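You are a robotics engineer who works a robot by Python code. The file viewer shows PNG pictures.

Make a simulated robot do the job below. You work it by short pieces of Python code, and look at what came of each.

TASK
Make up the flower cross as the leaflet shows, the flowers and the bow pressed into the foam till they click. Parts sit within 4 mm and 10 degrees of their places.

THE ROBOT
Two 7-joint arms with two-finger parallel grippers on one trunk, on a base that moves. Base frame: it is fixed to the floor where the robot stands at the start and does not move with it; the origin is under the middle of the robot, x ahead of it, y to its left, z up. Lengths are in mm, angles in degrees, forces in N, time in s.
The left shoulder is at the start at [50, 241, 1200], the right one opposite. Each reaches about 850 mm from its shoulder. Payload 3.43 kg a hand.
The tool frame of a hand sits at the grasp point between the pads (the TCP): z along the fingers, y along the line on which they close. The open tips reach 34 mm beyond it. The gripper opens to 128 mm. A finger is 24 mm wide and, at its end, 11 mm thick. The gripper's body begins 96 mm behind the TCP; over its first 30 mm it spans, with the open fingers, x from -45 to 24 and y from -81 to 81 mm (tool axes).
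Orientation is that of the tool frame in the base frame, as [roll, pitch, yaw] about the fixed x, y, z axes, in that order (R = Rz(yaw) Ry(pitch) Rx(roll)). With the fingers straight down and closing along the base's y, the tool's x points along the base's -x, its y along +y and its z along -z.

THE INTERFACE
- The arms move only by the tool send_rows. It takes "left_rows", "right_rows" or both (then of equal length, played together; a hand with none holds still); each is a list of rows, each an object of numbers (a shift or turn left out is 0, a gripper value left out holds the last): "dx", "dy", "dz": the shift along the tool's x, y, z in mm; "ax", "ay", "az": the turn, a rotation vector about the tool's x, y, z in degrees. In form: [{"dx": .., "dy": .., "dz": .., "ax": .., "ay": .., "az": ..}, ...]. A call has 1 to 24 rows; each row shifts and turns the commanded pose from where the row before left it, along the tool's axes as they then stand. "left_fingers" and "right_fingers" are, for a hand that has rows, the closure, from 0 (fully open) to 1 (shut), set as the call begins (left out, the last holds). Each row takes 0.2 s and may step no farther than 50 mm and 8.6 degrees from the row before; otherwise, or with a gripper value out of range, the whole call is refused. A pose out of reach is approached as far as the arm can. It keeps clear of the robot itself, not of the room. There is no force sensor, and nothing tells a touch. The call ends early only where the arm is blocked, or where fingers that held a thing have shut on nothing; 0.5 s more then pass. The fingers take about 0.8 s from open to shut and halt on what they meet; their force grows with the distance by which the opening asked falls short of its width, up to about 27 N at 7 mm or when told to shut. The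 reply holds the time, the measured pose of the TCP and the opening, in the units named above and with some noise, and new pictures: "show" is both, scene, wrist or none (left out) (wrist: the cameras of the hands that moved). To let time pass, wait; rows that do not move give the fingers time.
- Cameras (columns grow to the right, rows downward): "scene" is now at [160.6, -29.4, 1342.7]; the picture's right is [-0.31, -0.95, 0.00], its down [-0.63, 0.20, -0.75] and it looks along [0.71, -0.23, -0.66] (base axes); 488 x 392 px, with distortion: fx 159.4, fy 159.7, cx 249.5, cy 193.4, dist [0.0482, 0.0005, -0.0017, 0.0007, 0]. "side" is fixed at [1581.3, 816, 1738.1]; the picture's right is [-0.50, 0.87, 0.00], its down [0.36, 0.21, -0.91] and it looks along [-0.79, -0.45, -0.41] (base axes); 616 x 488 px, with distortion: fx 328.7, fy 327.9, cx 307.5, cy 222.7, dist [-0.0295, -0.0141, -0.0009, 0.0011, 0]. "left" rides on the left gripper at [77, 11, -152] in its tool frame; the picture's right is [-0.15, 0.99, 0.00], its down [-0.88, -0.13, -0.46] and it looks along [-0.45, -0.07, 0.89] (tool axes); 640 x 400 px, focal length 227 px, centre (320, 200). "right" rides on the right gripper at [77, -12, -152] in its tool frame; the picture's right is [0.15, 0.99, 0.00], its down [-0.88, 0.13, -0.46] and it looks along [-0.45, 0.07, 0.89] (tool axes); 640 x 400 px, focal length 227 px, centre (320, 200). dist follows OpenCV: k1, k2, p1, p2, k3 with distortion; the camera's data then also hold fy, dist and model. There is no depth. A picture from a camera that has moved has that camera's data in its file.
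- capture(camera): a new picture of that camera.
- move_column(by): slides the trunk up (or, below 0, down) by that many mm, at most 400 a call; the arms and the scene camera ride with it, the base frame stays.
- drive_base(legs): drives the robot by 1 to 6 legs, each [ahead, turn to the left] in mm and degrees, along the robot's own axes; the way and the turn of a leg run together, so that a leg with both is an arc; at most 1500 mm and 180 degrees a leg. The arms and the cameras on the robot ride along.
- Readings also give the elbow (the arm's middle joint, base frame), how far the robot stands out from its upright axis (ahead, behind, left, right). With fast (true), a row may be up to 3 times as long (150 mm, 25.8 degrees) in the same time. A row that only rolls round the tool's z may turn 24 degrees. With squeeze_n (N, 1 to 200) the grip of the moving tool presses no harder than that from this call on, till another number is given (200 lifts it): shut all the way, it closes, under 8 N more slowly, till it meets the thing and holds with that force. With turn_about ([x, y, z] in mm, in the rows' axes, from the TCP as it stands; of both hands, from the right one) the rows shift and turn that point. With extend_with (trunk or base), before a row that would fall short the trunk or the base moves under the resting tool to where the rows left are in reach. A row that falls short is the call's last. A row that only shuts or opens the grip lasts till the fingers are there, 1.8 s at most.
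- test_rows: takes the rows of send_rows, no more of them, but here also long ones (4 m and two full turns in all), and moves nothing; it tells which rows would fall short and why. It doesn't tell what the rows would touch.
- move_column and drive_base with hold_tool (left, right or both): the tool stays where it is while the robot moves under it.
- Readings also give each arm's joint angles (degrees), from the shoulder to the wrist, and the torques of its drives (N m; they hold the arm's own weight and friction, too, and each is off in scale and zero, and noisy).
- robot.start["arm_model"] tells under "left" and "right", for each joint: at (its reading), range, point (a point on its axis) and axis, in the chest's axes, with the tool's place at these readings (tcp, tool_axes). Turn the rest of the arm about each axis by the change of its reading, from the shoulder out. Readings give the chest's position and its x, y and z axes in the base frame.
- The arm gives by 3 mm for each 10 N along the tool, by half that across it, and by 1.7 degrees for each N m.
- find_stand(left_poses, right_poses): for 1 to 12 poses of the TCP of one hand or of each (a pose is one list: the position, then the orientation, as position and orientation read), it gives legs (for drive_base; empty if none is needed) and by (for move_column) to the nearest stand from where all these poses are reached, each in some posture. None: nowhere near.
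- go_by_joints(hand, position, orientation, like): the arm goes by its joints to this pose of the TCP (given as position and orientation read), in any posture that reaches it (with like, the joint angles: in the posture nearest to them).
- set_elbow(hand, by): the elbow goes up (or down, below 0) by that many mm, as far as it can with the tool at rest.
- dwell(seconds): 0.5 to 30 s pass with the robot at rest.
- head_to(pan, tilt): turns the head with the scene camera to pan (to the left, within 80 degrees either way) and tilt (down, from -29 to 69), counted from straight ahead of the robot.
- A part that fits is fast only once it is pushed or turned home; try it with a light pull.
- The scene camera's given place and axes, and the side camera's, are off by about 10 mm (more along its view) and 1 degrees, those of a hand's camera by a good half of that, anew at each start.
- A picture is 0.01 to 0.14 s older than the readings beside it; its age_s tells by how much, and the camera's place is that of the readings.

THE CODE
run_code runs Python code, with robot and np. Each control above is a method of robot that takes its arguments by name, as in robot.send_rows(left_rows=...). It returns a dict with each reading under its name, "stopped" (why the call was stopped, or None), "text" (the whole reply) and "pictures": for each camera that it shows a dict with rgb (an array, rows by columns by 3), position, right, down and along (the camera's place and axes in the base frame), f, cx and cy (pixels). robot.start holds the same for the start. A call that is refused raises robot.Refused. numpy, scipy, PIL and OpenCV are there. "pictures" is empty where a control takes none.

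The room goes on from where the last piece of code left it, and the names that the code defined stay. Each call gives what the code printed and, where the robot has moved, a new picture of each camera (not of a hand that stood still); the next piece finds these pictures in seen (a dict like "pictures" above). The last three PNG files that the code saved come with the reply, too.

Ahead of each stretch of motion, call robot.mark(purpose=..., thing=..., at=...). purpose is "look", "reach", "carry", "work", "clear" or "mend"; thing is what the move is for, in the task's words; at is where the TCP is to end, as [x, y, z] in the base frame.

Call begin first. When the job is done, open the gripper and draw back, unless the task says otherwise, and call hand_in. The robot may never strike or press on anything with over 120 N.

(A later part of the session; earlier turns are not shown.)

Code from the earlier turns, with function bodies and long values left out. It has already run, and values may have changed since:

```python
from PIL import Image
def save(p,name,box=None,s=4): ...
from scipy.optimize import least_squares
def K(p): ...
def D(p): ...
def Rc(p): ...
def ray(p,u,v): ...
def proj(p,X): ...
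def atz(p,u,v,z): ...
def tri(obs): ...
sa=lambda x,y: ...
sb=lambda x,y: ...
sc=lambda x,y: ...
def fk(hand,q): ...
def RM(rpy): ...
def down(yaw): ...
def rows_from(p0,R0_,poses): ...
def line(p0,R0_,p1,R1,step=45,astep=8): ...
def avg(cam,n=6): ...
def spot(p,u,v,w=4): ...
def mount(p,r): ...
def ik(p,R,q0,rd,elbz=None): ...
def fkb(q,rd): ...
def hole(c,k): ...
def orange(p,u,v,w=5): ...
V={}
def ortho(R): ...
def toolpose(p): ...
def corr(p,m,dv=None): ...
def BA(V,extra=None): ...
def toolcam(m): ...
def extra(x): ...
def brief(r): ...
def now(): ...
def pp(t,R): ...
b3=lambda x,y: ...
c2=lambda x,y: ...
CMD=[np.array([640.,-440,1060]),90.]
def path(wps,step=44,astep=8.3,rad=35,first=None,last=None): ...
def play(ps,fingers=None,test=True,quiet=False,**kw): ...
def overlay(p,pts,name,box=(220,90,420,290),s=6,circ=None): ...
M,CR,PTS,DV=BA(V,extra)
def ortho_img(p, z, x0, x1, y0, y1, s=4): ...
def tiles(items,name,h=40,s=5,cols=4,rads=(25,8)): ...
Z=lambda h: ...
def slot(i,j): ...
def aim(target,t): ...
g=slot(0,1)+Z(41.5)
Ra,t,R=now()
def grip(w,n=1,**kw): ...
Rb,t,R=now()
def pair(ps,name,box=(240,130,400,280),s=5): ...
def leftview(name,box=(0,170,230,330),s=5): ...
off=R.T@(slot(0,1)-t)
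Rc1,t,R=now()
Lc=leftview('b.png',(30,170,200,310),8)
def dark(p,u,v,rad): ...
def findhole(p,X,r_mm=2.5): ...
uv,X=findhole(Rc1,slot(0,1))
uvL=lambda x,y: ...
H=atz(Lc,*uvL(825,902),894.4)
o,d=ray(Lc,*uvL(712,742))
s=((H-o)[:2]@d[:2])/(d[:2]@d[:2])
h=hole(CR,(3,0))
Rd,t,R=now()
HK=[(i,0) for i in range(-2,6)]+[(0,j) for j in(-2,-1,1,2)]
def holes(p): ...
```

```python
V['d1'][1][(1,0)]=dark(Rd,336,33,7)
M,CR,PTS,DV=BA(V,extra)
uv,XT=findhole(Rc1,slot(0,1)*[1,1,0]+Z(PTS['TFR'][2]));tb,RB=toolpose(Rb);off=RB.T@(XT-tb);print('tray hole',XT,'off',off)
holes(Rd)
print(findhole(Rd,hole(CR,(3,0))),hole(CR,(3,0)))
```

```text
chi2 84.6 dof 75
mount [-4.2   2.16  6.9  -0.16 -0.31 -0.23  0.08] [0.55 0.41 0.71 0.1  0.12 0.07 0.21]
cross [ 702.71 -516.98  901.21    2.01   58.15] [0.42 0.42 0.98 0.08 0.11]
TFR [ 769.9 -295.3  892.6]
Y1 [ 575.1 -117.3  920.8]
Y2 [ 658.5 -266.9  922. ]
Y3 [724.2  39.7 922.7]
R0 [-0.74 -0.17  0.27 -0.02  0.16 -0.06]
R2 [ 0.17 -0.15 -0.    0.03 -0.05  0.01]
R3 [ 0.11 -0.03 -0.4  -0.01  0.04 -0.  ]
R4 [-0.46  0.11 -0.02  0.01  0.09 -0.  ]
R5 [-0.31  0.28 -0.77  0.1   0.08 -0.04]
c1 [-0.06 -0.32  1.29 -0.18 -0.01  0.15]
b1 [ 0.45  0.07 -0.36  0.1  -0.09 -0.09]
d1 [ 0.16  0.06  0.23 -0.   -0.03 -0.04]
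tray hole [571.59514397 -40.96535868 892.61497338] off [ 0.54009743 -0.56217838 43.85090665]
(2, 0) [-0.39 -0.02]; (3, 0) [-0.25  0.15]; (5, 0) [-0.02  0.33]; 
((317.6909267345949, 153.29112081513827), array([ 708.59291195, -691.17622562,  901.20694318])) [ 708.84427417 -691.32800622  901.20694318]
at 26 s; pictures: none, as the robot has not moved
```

```python
for n in V:
    c=corr(V[n][0],M,DV[n]);print(n,{k:(proj(c,PTS[k] if isinstance(k,str) else hole(CR,k))[0]-uv).round(1).tolist() for k,uv in V[n][1].items() if isinstance(k,str)})
V.pop('c1');V.pop('b1')
M,CR,PTS,DV=BA(V,extra)
uv,XT=findhole(Rc1,slot(0,1)*[1,1,0]+Z(PTS['TFR'][2]));off=RB.T@(XT-tb);print('tray hole',XT,'off',off)
off[1]=-0.2
h=findhole(Rd,hole(CR,(3,0)))[1];t,R=toolpose(Rd)
seat=h-R@off;print('seat',seat)
c=aim(seat,t)
r=play([(c+Z(52),92),(c+Z(36),92),(c+Z(27),92),(c+Z(21),92),(c+Z(15),92)])
Re,t,R=now();print(pp(t,R),(t-seat).round(1));holes(Re)
pair([Rd,Re],'a.png')
```

```text
R0 {'Y1': [0.1, -0.0]}
R2 {'Y1': [0.1, -0.1], 'Y2': [0.0, -0.0], 'TFR': [-0.0, 0.1]}
R3 {'Y1': [0.2, 0.1], 'Y2': [0.0, 0.0], 'Y3': [-0.2, -0.0], 'TFR': [-0.0, -0.0]}
R4 {}
R5 {'Y1': [0.1, -0.4], 'Y3': [-0.1, 0.1]}
c1 {'Y1': [-0.2, 1.0], 'Y3': [0.1, -0.5]}
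b1 {'Y1': [0.0, -0.4], 'Y3': [0.1, 0.3]}
d1 {}
chi2 23.6 dof 67
mount [-4.13  1.98  6.86 -0.22 -0.32 -0.17  0.12] [0.6  0.41 0.73 0.1  0.13 0.08 0.23]
cross [ 702.79 -517.    901.52    1.95   58.09] [0.42 0.43 1.01 0.09 0.12]
TFR [ 770.2 -295.5  893.3]
Y1 [ 575.5 -117.7  921.9]
Y2 [ 658.9 -267.1  922.5]
Y3 [725.1  39.4 923.5]
R0 [-0.51 -0.15  0.17 -0.02  0.11 -0.07]
R2 [ 0.21 -0.19  0.1   0.01 -0.07  0.01]
R3 [ 0.22 -0.21 -0.21 -0.01 -0.01 -0.  ]
R4 [-0.4   0.08 -0.04  0.01  0.08  0.  ]
R5 [-0.09  0.21 -0.13  0.05  0.01 -0.01]
d1 [ 0.09  0.11  0.26  0.   -0.02 -0.04]
tray hole [571.61131992 -40.80912039 893.27563542] off [ 0.69405341 -0.54116214 43.18984518]
seat [ 708.87107956 -691.63350314  944.70849693]
cmd [ 707.2 -692.4  959.6] 92.0 rows 5
t 27.2 pos [707.0, -692.2, 960.2] [180.0, 0.0, 92.3] w 46.6 q [69.3, 90.4, -70.3, 79.7, -89.7, 89.0, -92.6] tq [6.11, 5.3, 6.64, -1.09, -0.54, -0.03, -0.01] elb [408.3, -666.7, 1200.9] chest [242.1, -139.8, 1200.4] stop None
[ 707.4 -691.6  960.8] [-179.83, 0.05, 92.2] [-1.5 -0.  16.1]
(2, 0) [-1.32  0.22]; (4, 0) [-1.27 -0.21]; (5, 0) [-1.21 -0.47];
at 27 s; pictures: scene, right, side, a.png
```

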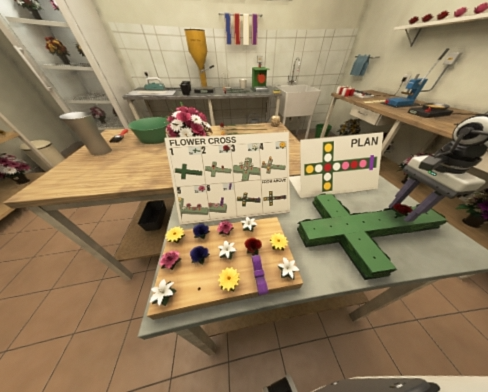

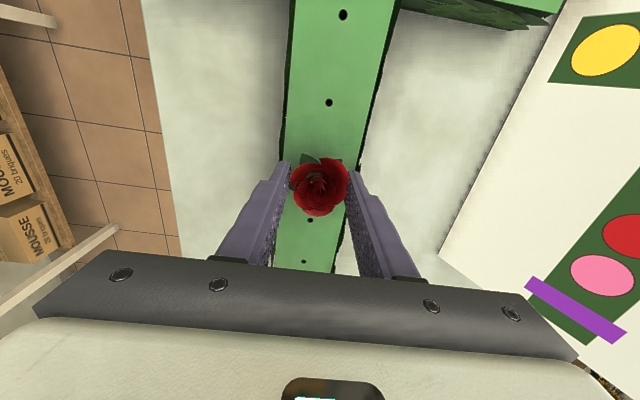

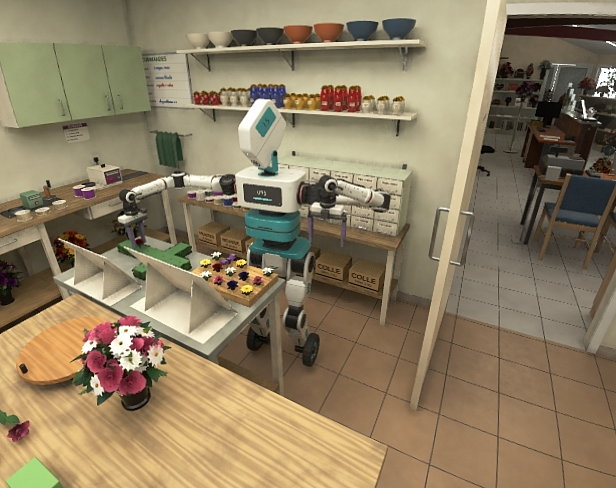

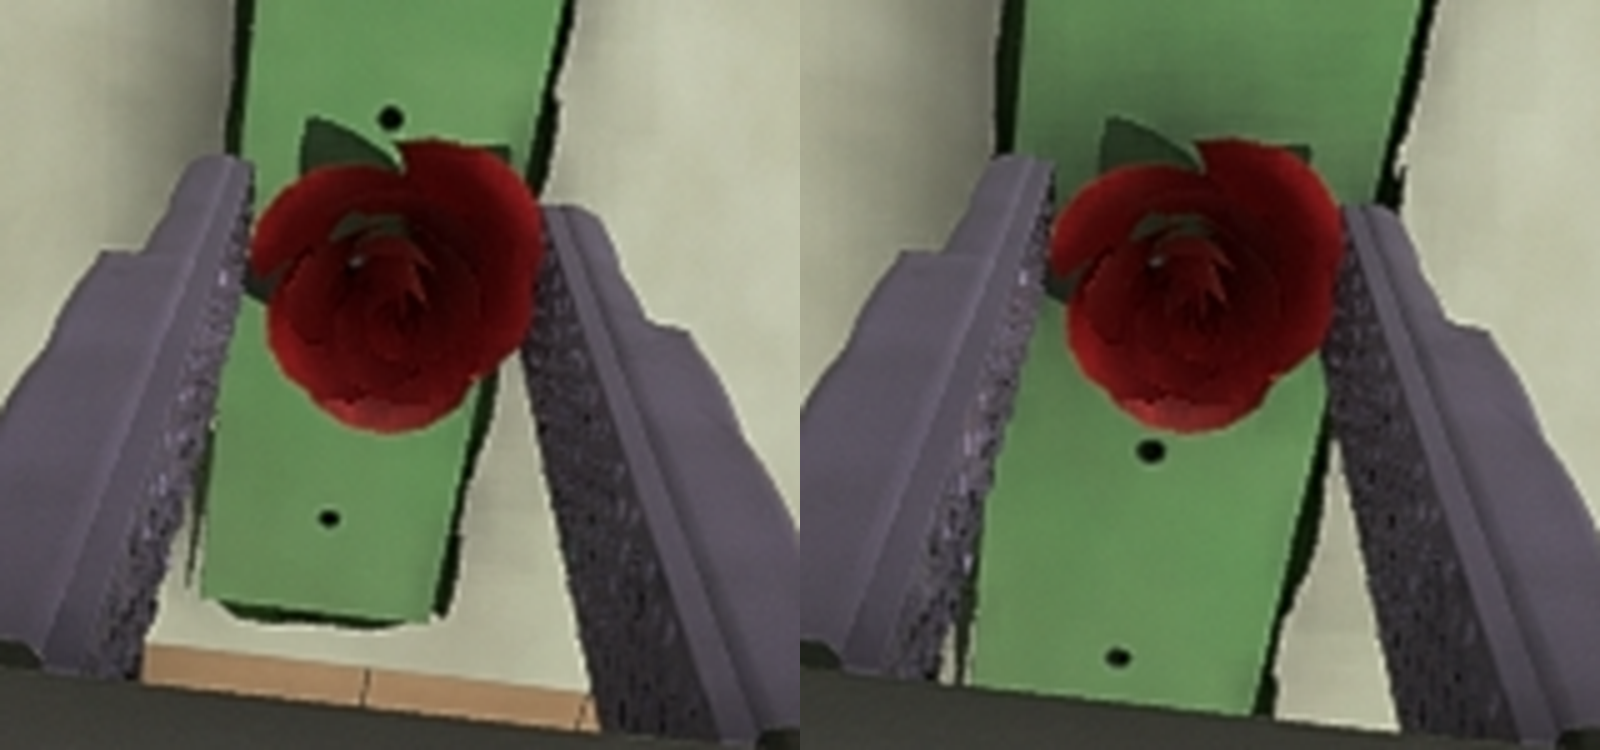

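```python
robot.mark(purpose='work',thing='press the first red flower into the foam',at=seat.tolist())
r=play([(c+Z(9),92),(c+Z(4),92),(c+Z(0),92),(c+Z(-3),92),(c+Z(-5),92)])
Rf,t,R=now();print(pp(t,R),(t-seat).round(1));holes(Rf)
pair([Re,Rf],'a.png')
Sf=robot.capture(camera='scene')['pictures']['scene'];save(Sf,'b.png',(370,180,450,240),12)
Df=robot.capture(camera='side')['pictures']['side'];save(Df,'c.png',(105,215,165,265),16)
```

```text
cmd [ 707.2 -692.4  939.6] 92.0 rows 5
t 28.5 pos [707.8, -690.5, 945.1] [-180.0, 0.2, 92.1] w 46.6 q [67.6, 90.0, -71.4, 79.6, -89.4, 86.3, -92.4] tq [3.17, 5.22, 3.7, -0.65, -0.53, -0.3, 0.07] elb [408.5, -666.9, 1197.8] chest [243.3, -137.8, 1200.9] stop None
[ 708.5 -690.   946. ] [179.98, 0.1, 92.03] [-0.4  1.6  1.3]
(4, 0) [-0.3   0.59];
at 29 s; pictures: scene, right, side, a.png, b.png, c.png
```

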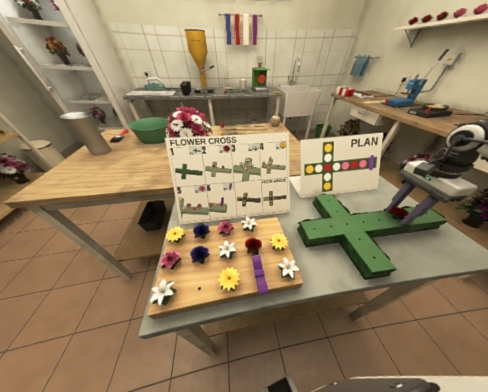

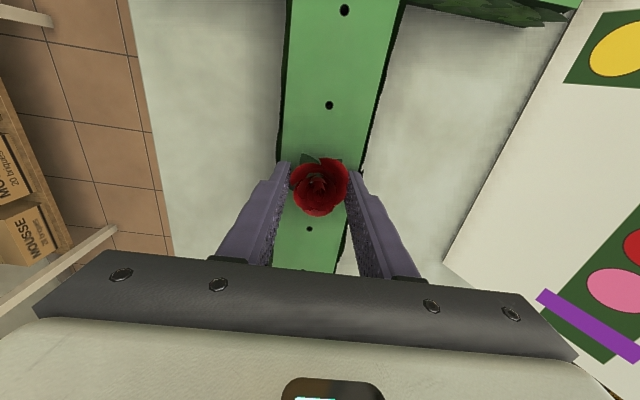

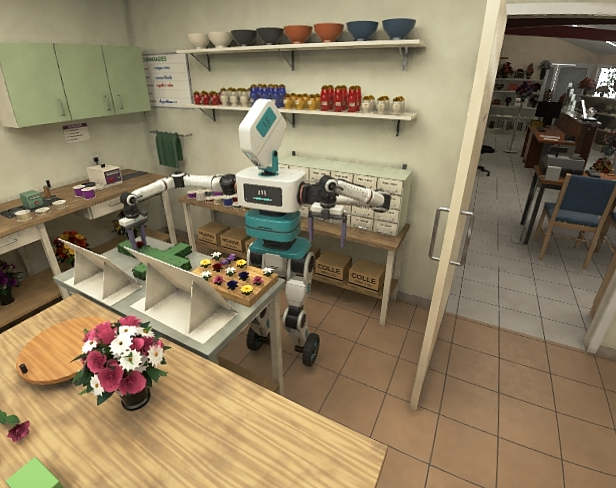

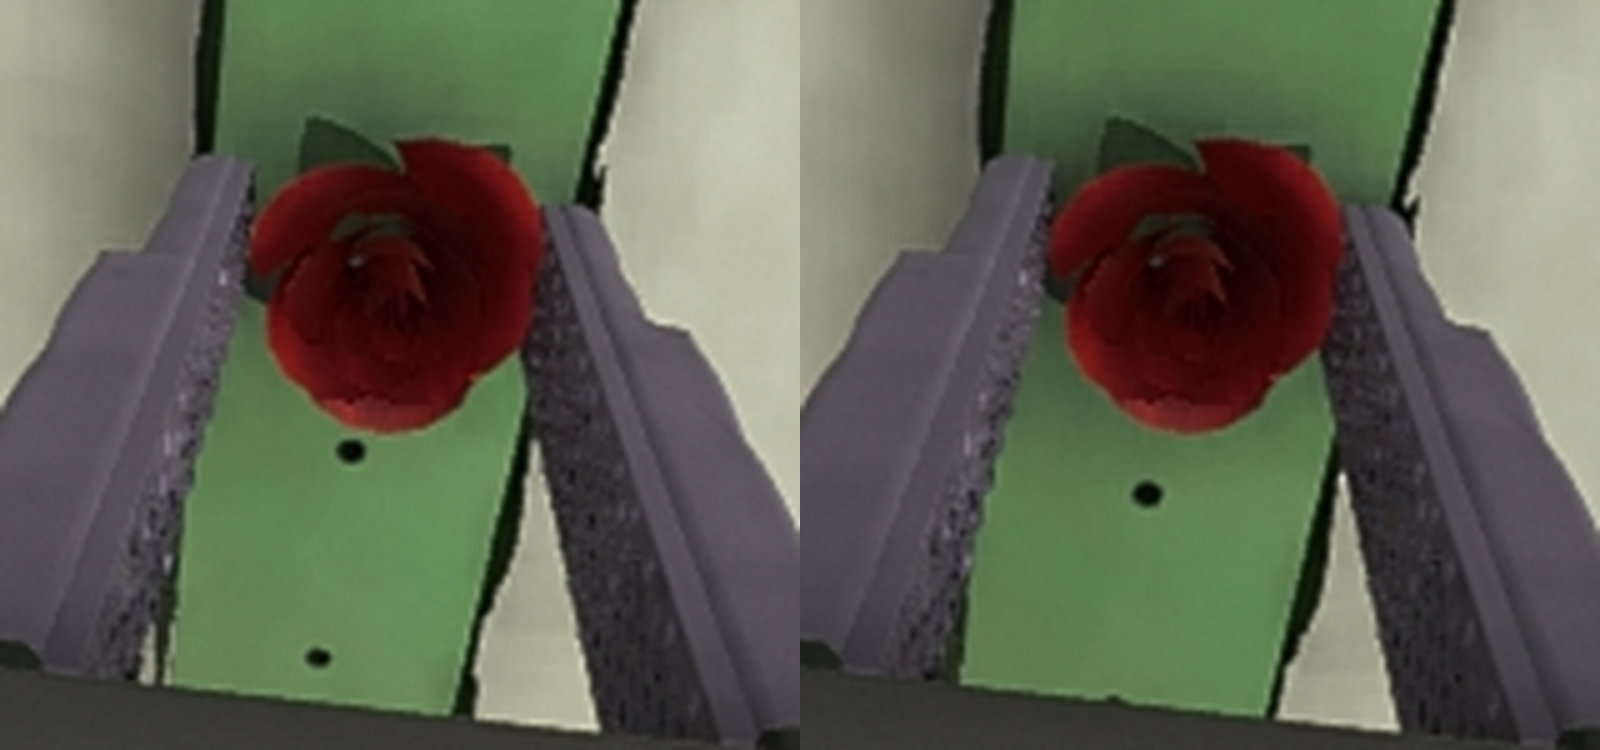

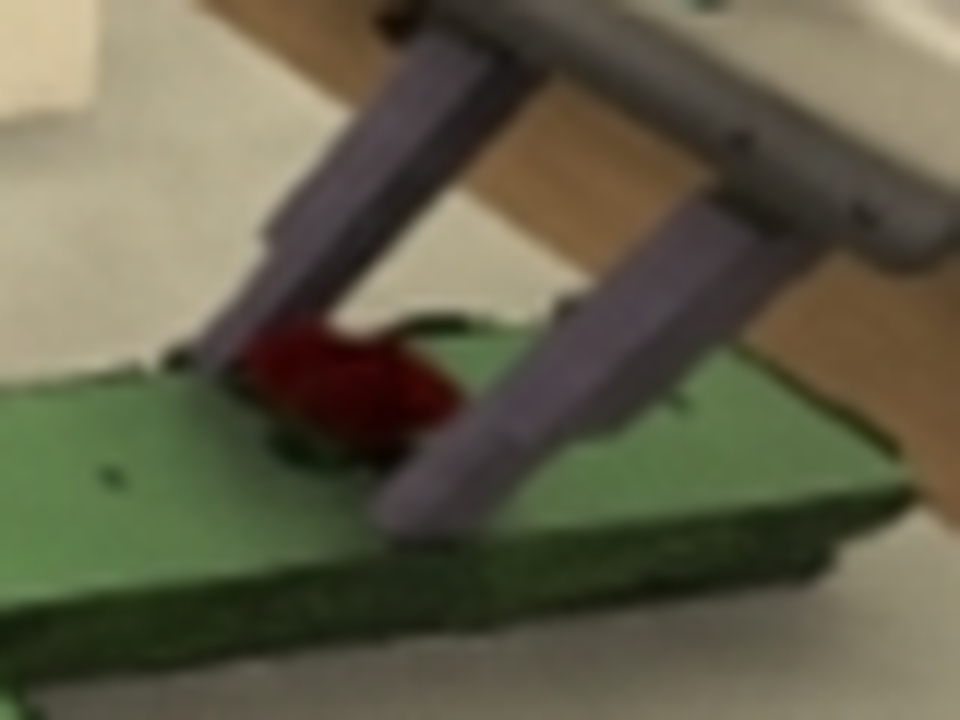

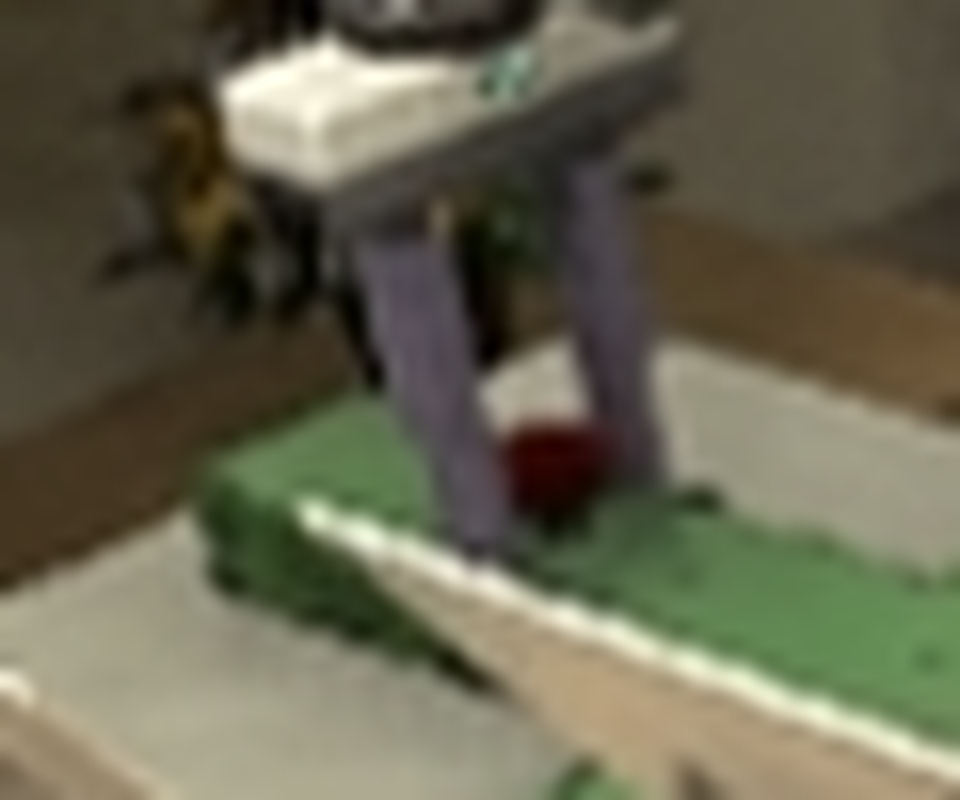

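```python
def jac(rd):
    q=np.array(rd['right_joint angles']);t0=fkb(q,rd)[0]
    return np.array([(fkb(q+np.eye(7)[i]*.01,rd)[0]-t0)/np.radians(.01)/1000 for i in range(7)])
def fz(rd,ref):
    j=jac(rd)[:,2];d=np.array(rd['right_joint torques'])-np.array(ref);w=np.array([1,1,1,1,.3,.3,.3])
    return round(float(-(w*j)@d/((w*j)@j)),1)
ref=[6.11,5.3,6.64,-1.09,-0.54,-0.03,-0.01]
print('F',fz(r,ref))
r=play([(c+Z(-7),92),(c+Z(-9),92)],fingers=0,squeeze_n=27);print('F',fz(r,ref))
Rg,t,R=now();print(pp(t,R),(t-seat).round(1));holes(Rg)
for p in (Rf,Rg): print(dark(p,329,105,8),dark(p,309,228,5.5),dark(p,344,10,8))
pair([Rf,Rg],'a.png')
```

```text
F 8.6
cmd [ 707.2 -692.4  935.6] 92.0 rows 2
t 29.4 pos [707.8, -690.6, 945.0] [-180.0, 0.1, 92.1] w 46.7 q [67.5, 89.9, -71.4, 79.2, -89.4, 86.3, -92.6] tq [2.0, 2.92, 2.04, -0.88, -0.55, -0.82, 0.08] elb [410.6, -669.5, 1198.9] chest [241.0, -137.4, 1199.5] stop None
F 14.2
[ 708.5 -690.   946. ] [179.96, 0.07, 91.98] [-0.4  1.6  1.3]
(4, 0) [-0.3   0.59]; 
(328.7631585787435, 104.87583500116963) (309.0267470552633, 228.35299594953213) (344.0274795970885, 9.757591353576945)
(328.6888564654386, 104.87123837315339) (309.0393556381661, 228.40669144981413) (343.82049177198274, 9.751880416937116)
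at 29 s; pictures: scene, side, a.png
```

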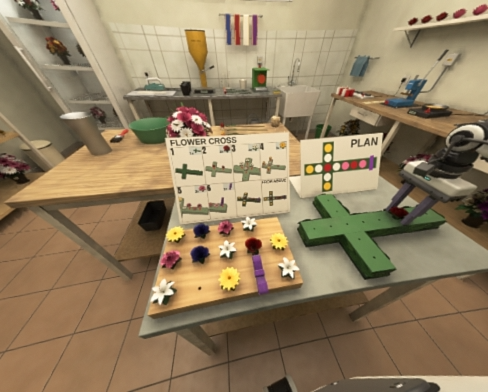

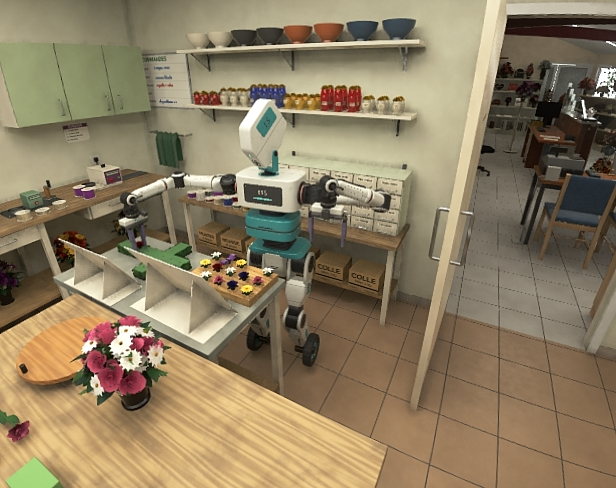

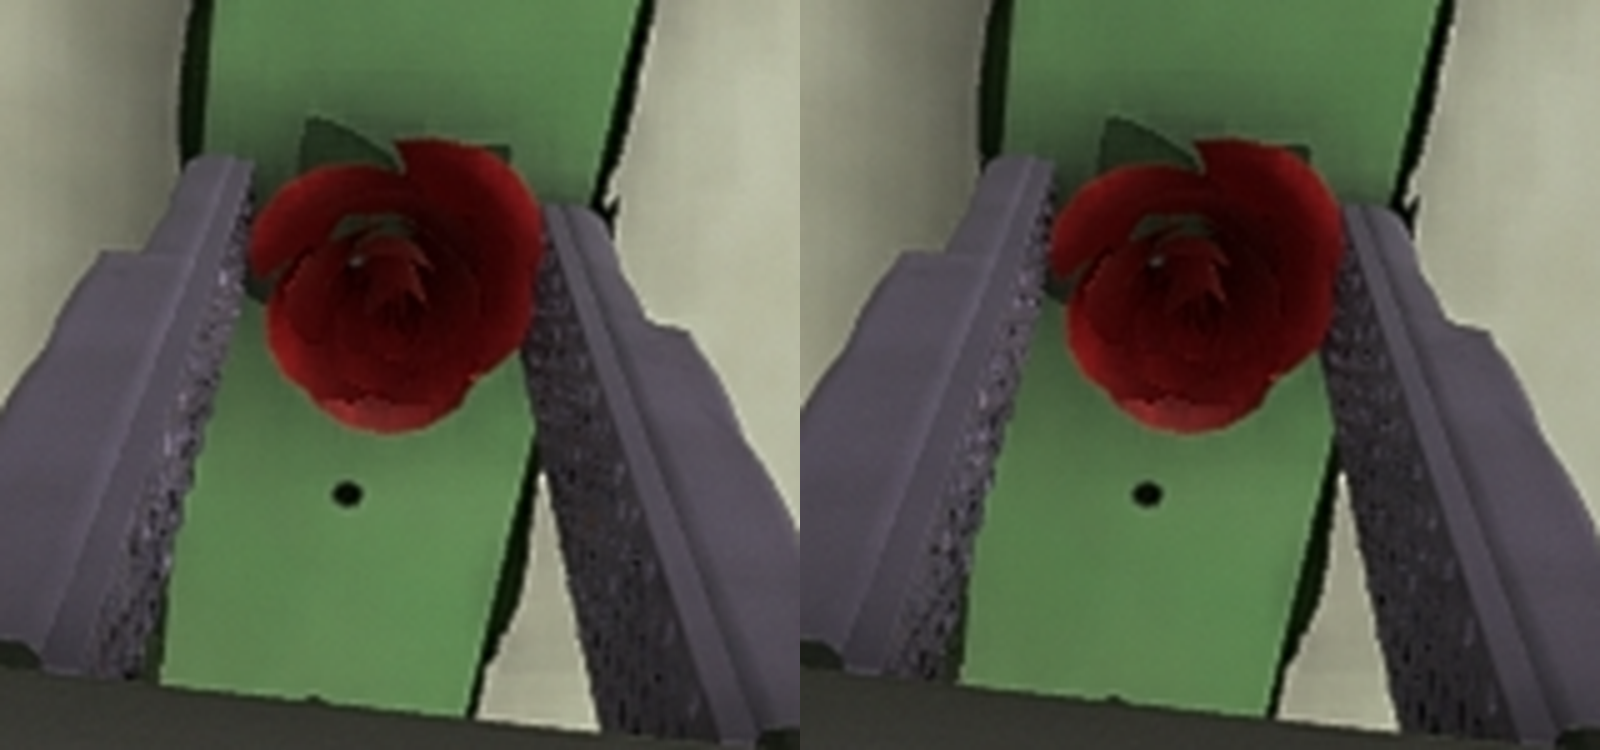

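```python
robot.mark(purpose='work',thing='light pull on the first red flower',at=(seat+Z(4)).tolist())
r=play([(c+[.3,.8,0],92),(c+[.3,.8,3.5],92)]);print('F',fz(r,ref))
Rh,t,R=now();print(pp(t,R),(t-seat).round(1));holes(Rh)
for p in (Rg,Rh): print(dark(p,329,105,8),dark(p,309,228,5.5),dark(p,344,10,8))
pair([Rg,Rh],'a.png')
```

```text
cmd [ 707.5 -691.6  948.1] 92.0 rows 2
t 30.2 pos [707.0, -691.9, 949.3] [-179.9, 0.0, 92.1] w 46.7 q [67.9, 90.0, -70.7, 79.4, -89.5, 87.3, -92.5] tq [7.64, 5.13, 7.51, -0.88, -0.46, -0.1, 0.06] elb [410.3, -668.8, 1197.9] chest [242.8, -138.6, 1200.5] stop None
F -3.4
[ 709.3 -690.6  949.8] [-179.78, 0.09, 92.16] [0.4 1.1 5.1]
(4, 0) [0.06 0.65]; 
(328.6888564654386, 104.87123837315339) (309.0393556381661, 228.40669144981413) (343.82049177198274, 9.751880416937116)
(328.2345140781108, 103.1858310626703) (308.8636035602598, 225.69641568438777) (342.9430215293244, 9.974201930215294)
at 30 s; pictures: scene, right, side, a.png
```

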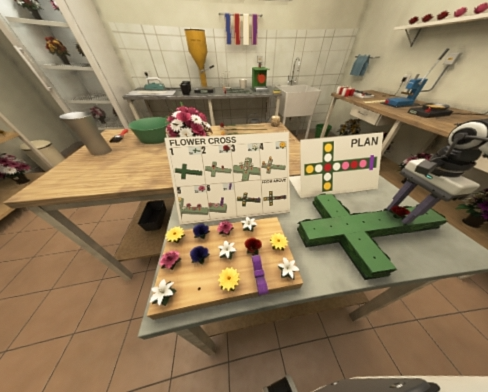

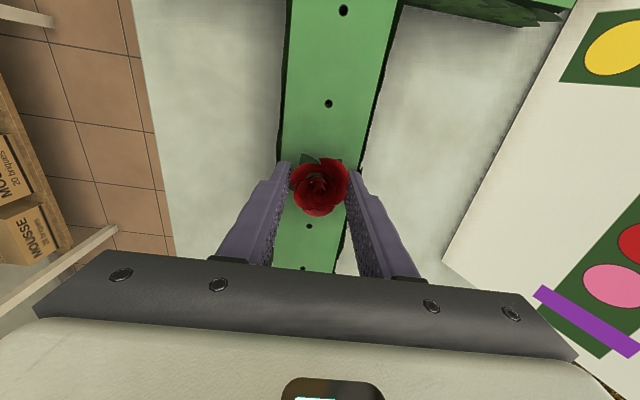

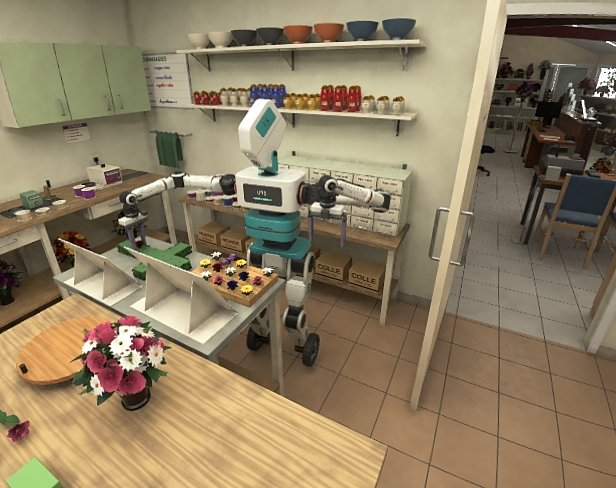

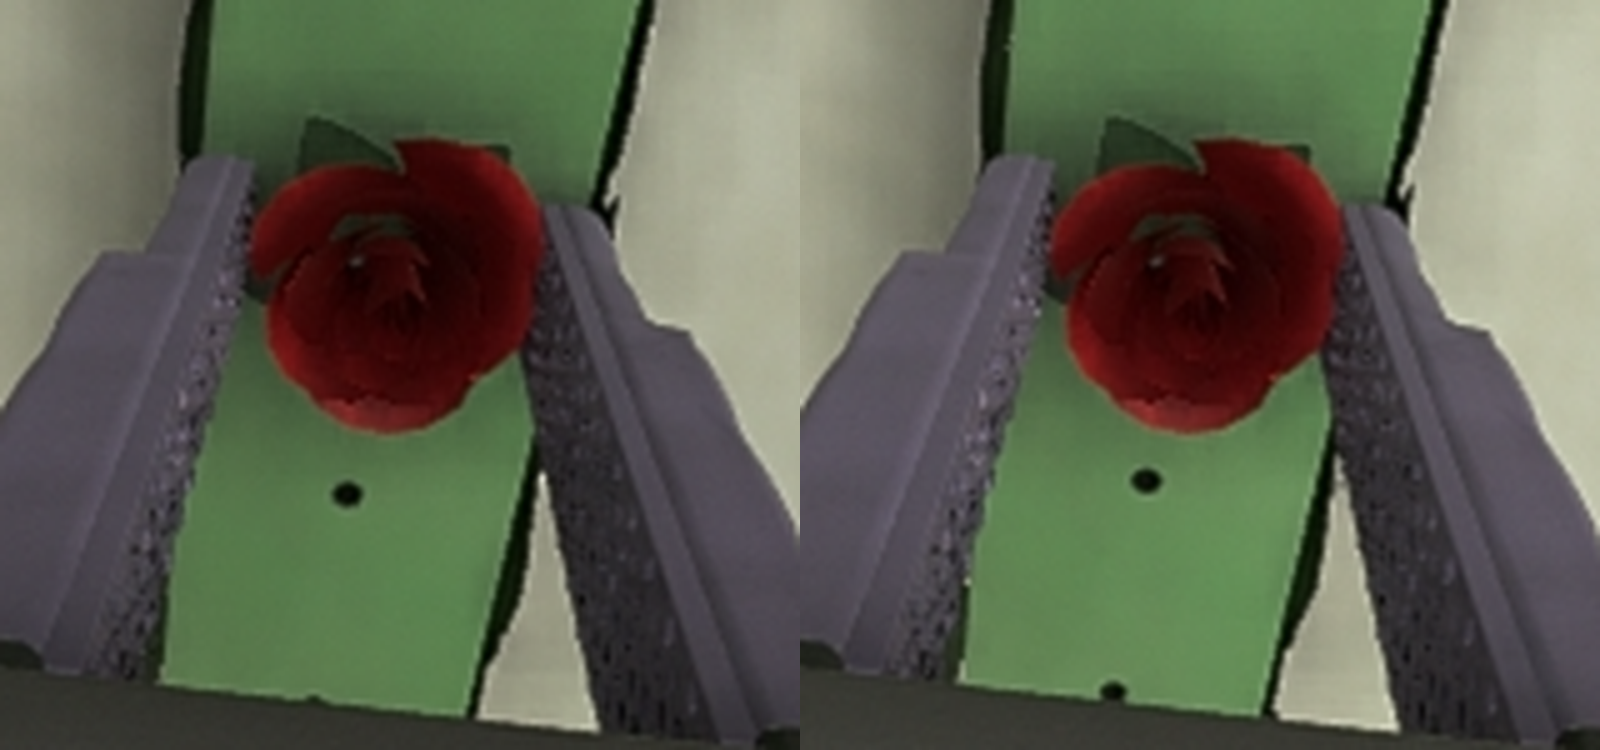

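```python
robot.mark(purpose='work',thing='lift the first red flower clear and press it home again',at=seat.tolist())
c1=c+[0.2,0.4,0]
r=play([(c1+Z(z),92) for z in (16,30,20,10,4,0,-4,-8,-12)]);print('F',fz(r,ref))
Ri,t,R=now();print(pp(t,R),(t-seat).round(1));holes(Ri)
for p in (Rg,Ri): print(dark(p,329,105,8),dark(p,309,228,5.5),dark(p,344,10,8))
pair([Rg,Ri],'a.png')
```

```text
cmd [ 707.4 -692.   932.6] 92.0 rows 9
t 32.3 pos [706.9, -690.4, 944.7] [179.9, 0.2, 92.1] w 46.7 q [66.3, 89.8, -70.3, 79.1, -89.3, 86.0, -92.7] tq [0.7, 2.12, 0.63, -0.43, -0.38, -1.01, 0.09] elb [412.1, -668.2, 1200.1] chest [240.1, -137.2, 1201.0] stop None
F 18.6
[ 707.8 -690.3  945.9] [179.8, 0.18, 92.07] [-1.1  1.4  1.2]
(4, 0) [-0.77  0.24]; 
(328.6888564654386, 104.87123837315339) (309.0393556381661, 228.40669144981413) (343.82049177198274, 9.751880416937116)
(328.6213831315411, 104.8503659621041) (309.02322907083715, 228.41214351425944) (343.70438790934213, 9.635724641832548)
at 32 s; pictures: scene, right, side, a.png
```

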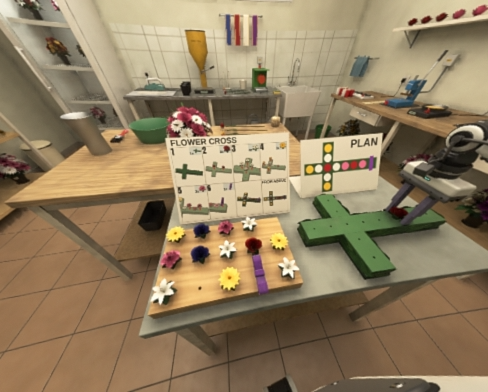

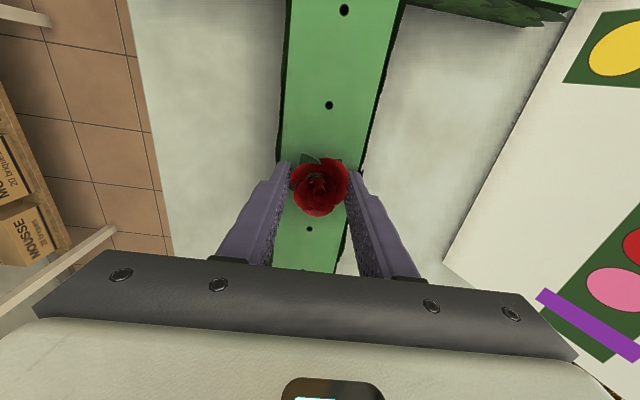

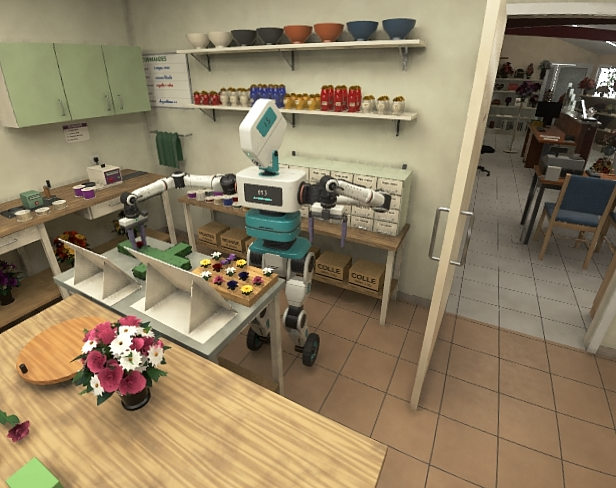

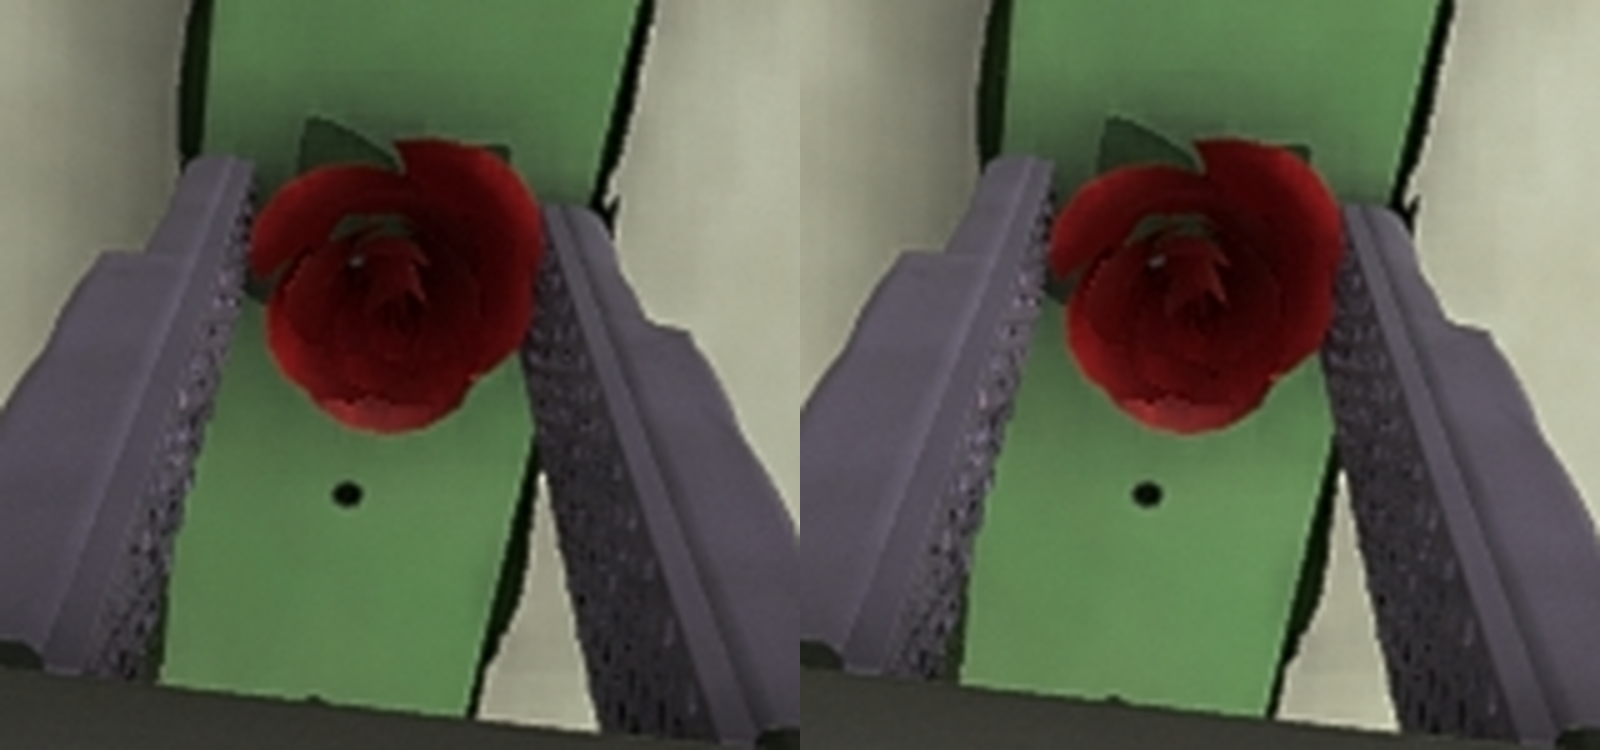

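```python
def relpose(p,obs,k0):
    c=corr(p,M);t,R=toolpose(p)
    def f(x):
        cr=np.r_[CR[:3]+x[:3],CR[3]+x[3],CR[4]]
        return (proj(c,[hole(cr,k) for k in obs])-np.array(list(obs.values()))).ravel()
    s=least_squares(f,np.zeros(4));x=s.x;cr=np.r_[CR[:3]+x[:3],CR[3]+x[3],CR[4]]
    return (R.T@(hole(cr,k0)-t)).round(2),x.round(2),round(float(np.abs(s.fun).max()),2)
for n,p in dict(d=Rd,e=Re,f=Rf,g=Rg,h=Rh,i=Ri).items():
    c_=corr(p,M);obs={}
    for k,rad in (((1,0),8),((2,0),7),((4,0),5.5),((5,0),4.5)):
        u,v=proj(c_,hole(CR,k))[0];o=dark(p,u,max(v,9.6),rad)
        if o: obs[k]=o
    print(n,list(obs),*relpose(p,obs,(3,0)))
```

```text
d [(1, 0), (2, 0), (5, 0)] [-1.5400e+00 -2.0000e-02  1.1659e+02] [-0.4  -0.18 -0.61  0.11] 0.04
e [(1, 0), (2, 0), (5, 0)] [ 0.73  0.21 58.62] [-1.4   0.21  0.69  0.03] 0.06
f [(1, 0), (2, 0), (4, 0)] [-4.000e-02 -1.000e-02  4.377e+01] [ 0.05  1.08  0.75 -0.1 ] 0.07
g [(1, 0), (2, 0), (4, 0)] [-5.000e-02 -4.000e-02  4.374e+01] [ 0.04  1.07  0.75 -0.1 ] 0.07
h [(1, 0), (2, 0), (4, 0)] [ 0.67 -0.42 47.58] [-0.23  1.18  0.69  0.06] 0.11
i [(1, 0), (2, 0), (4, 0)] [-0.06 -0.08 43.67] [-0.9   0.7   0.7   0.02] 0.03
at 32 s; pictures: none, as the robot has not moved
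```

```python
robot.mark(purpose='work',thing='light pull on the first red flower',at=(seat+Z(2)).tolist())
r=play([(c1+[0,.6,-5],92),(c1+[0,.9,-1],92),(c1+[0,.9,1.2],92)]);print('F',fz(r,ref))
Rj,t,R=now();print(pp(t,R),(t-seat).round(1))
def rel3(p):
    c_=corr(p,M);obs={}
    for k,rad in (((1,0),8),((2,0),7),((4,0),5.5),((5,0),4.5)):
        u,v=proj(c_,hole(CR,k))[0];o=dark(p,u,max(v,9.6),rad)
        if o: obs[k]=o
    print(list(obs),*relpose(p,obs,(3,0)))
np.set_printoptions(suppress=True)
rel3(Rj)
```

```text
cmd [ 707.4 -691.1  945.8] 92.0 rows 3
t 33.1 pos [707.0, -690.4, 944.7] [180.0, 0.2, 92.2] w 46.7 q [66.4, 90.1, -70.1, 79.8, -89.5, 86.5, -92.2] tq [7.36, 5.8, 7.69, -0.44, -0.36, -0.55, 0.04] elb [408.8, -670.1, 1199.0] chest [243.2, -138.5, 1199.8] stop None
F -3.6
[ 708.3 -689.6  944.8] [-179.91, 0.21, 92.15] [-0.6  2.1  0.1]
[(1, 0), (2, 0), (4, 0)] [-0.08 -0.07 43.7 ] [-0.81  1.35 -0.44  0.07] 0.01
at 33 s; pictures: scene, side
```

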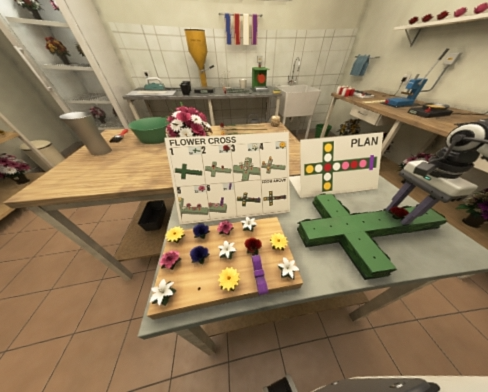

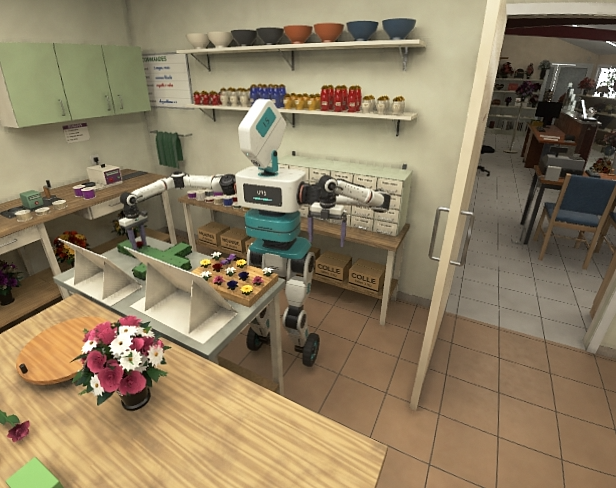

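```python
r=play([(c1+[0,.9,2.3],92)]);print('F',fz(r,ref))
Rk,t,R=now();print(pp(t,R),(t-seat).round(1));rel3(Rk)
```

```text
cmd [ 707.4 -691.1  946.9] 92.0 rows 1
t 33.5 pos [707.0, -690.5, 944.7] [180.0, 0.1, 92.2] w 46.7 q [66.4, 90.2, -70.1, 79.9, -89.4, 86.4, -92.3] tq [8.65, 7.08, 8.86, -0.82, -0.76, -0.37, 0.04] elb [406.6, -668.7, 1198.5] chest [243.5, -138.6, 1200.0] stop None
F -8.1
[ 708.3 -689.7  944.7] [-179.91, 0.18, 92.16] [-0.6  2.   0. ]
[(1, 0), (2, 0), (4, 0)] [-0.09 -0.08 43.7 ] [-0.8   1.27 -0.5   0.06] 0.02
at 34 s; pictures: scene, side
```

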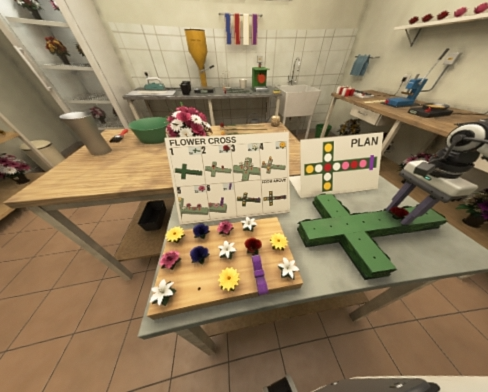

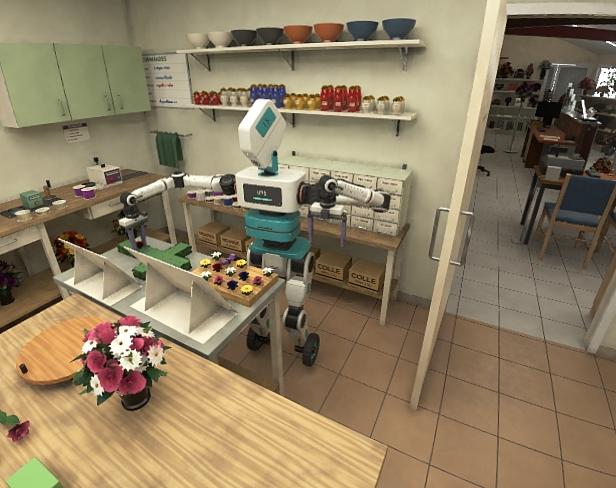

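```python
BI=np.array([-1.6,-0.4,-0.8])   # commanded minus measured-by-camera
def release(name,zseat,w=62):
    robot.mark(purpose='clear',thing=name,at=[*CMD[0][:2].tolist(),float(zseat)])
    r=play([(np.r_[CMD[0][:2],zseat],CMD[1])],fingers=w,test=False,quiet=True)
    if r['right_gripper_width']<w-4: r=robot.send_rows(right_rows=[{'dz':0}],right_fingers=float(1-w/128))
    print('released',r['right_gripper_width'],r['right_position']);assert r['right_gripper_width']>w-4
def toslot(name,ij,yaw,zt=1000):
    s=slot(*ij)
    robot.mark(purpose='reach',thing=name,at=(s+Z(42)).tolist())
    r=play(path([(np.r_[CMD[0][:2],zt+8],CMD[1]),(np.r_[(s+BI)[:2],zt-10],yaw)],rad=22))
    return r
release('first red flower',944.7)
r=toslot('second red flower',(1,3),2)
Rp,t,R=now();print(pp(t,R))
TZ=893.3
EMPTY=[(0,1)];YEL={'Y1':(0,2),'Y2':(1,4),'Y3':(2,0)}
def orange2(p,u,v,rad):
    a=p['rgb'].astype(float);w=int(rad)+1
    for _ in range(3):
        x,y=int(round(u)),int(round(v));b=a[y-w:y+w+1,x-w:x+w+1];Y,X=np.mgrid[y-w:y+w+1,x-w:x+w+1]
        if b.shape[:2]!=X.shape: return None
        d=np.hypot(X-u,Y-v);q=b[...,1]/(b[...,0]+1)
        if b[...,0][d<=rad].min()<60: return None
        lo=np.percentile(q[d<=rad],6);hi=np.median(q[(d<=rad)&(d>rad*.75)])
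        m=np.clip(((hi-q)/(hi-lo+1e-6)-.35)/.3,0,1)*(d<=rad)
        if m.sum()==0: return None
        u,v=(m*X).sum()/m.sum(),(m*Y).sum()/m.sum()
    return float(u),float(v)
def trayfeat(p):
    c=corr(p,M);o={}
    for ij in EMPTY:
        X=slot(*ij)*[1,1,0]+Z(TZ);f=findhole(p,X,4.2)
        if f: o['T%d%d'%ij]=(f[0],f[1]-X)
    for n,ij in YEL.items():
        if ij in EMPTY: continue
        u,v=proj(c,PTS[n])[0]
        if not(12<u<628 and 12<v<255): continue
        uv=orange2(p,u,v,9*227/((PTS[n]-c['position'])@c['along']))
        if uv: o[n]=(uv,atz(c,*uv,PTS[n][2])-PTS[n])
    print({k:v[1][:2].round(1).tolist() for k,v in o.items()});return o
o=trayfeat(Rp)
Cp=corr(Rp,M);tiles([(Cp,slot(1,3)+Z(29)),(Cp,slot(1,4)+Z(29)),(Cp,slot(2,3)+Z(29)),(Cp,slot(1,2)+Z(29))],'a.png')
```

```text
released 61.8 [709.1, -690.6, 944.7]
cmd [ 654.3 -191.2  990. ] 2.0 rows 14
t 37.5 pos [654.0, -190.2, 991.1] [-180.0, -0.2, 1.7] w 61.8 q [82.4, 35.7, -76.3, 114.0, -92.1, 100.9, 85.7] tq [12.86, 0.55, 7.0, 0.25, -0.13, -0.05, -0.01] elb [623.6, -482.9, 1172.7] chest [242.1, -139.8, 1202.2] stop None
[ 656.6 -190.1  991.1] [179.96, -0.13, 1.81]
{'T01': [0.1, 0.5], 'Y1': [4.5, -4.0], 'Y2': [-0.2, 2.1], 'Y3': [0.6, 0.3]}
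at 37 s; pictures: scene, right, side, a.png
```

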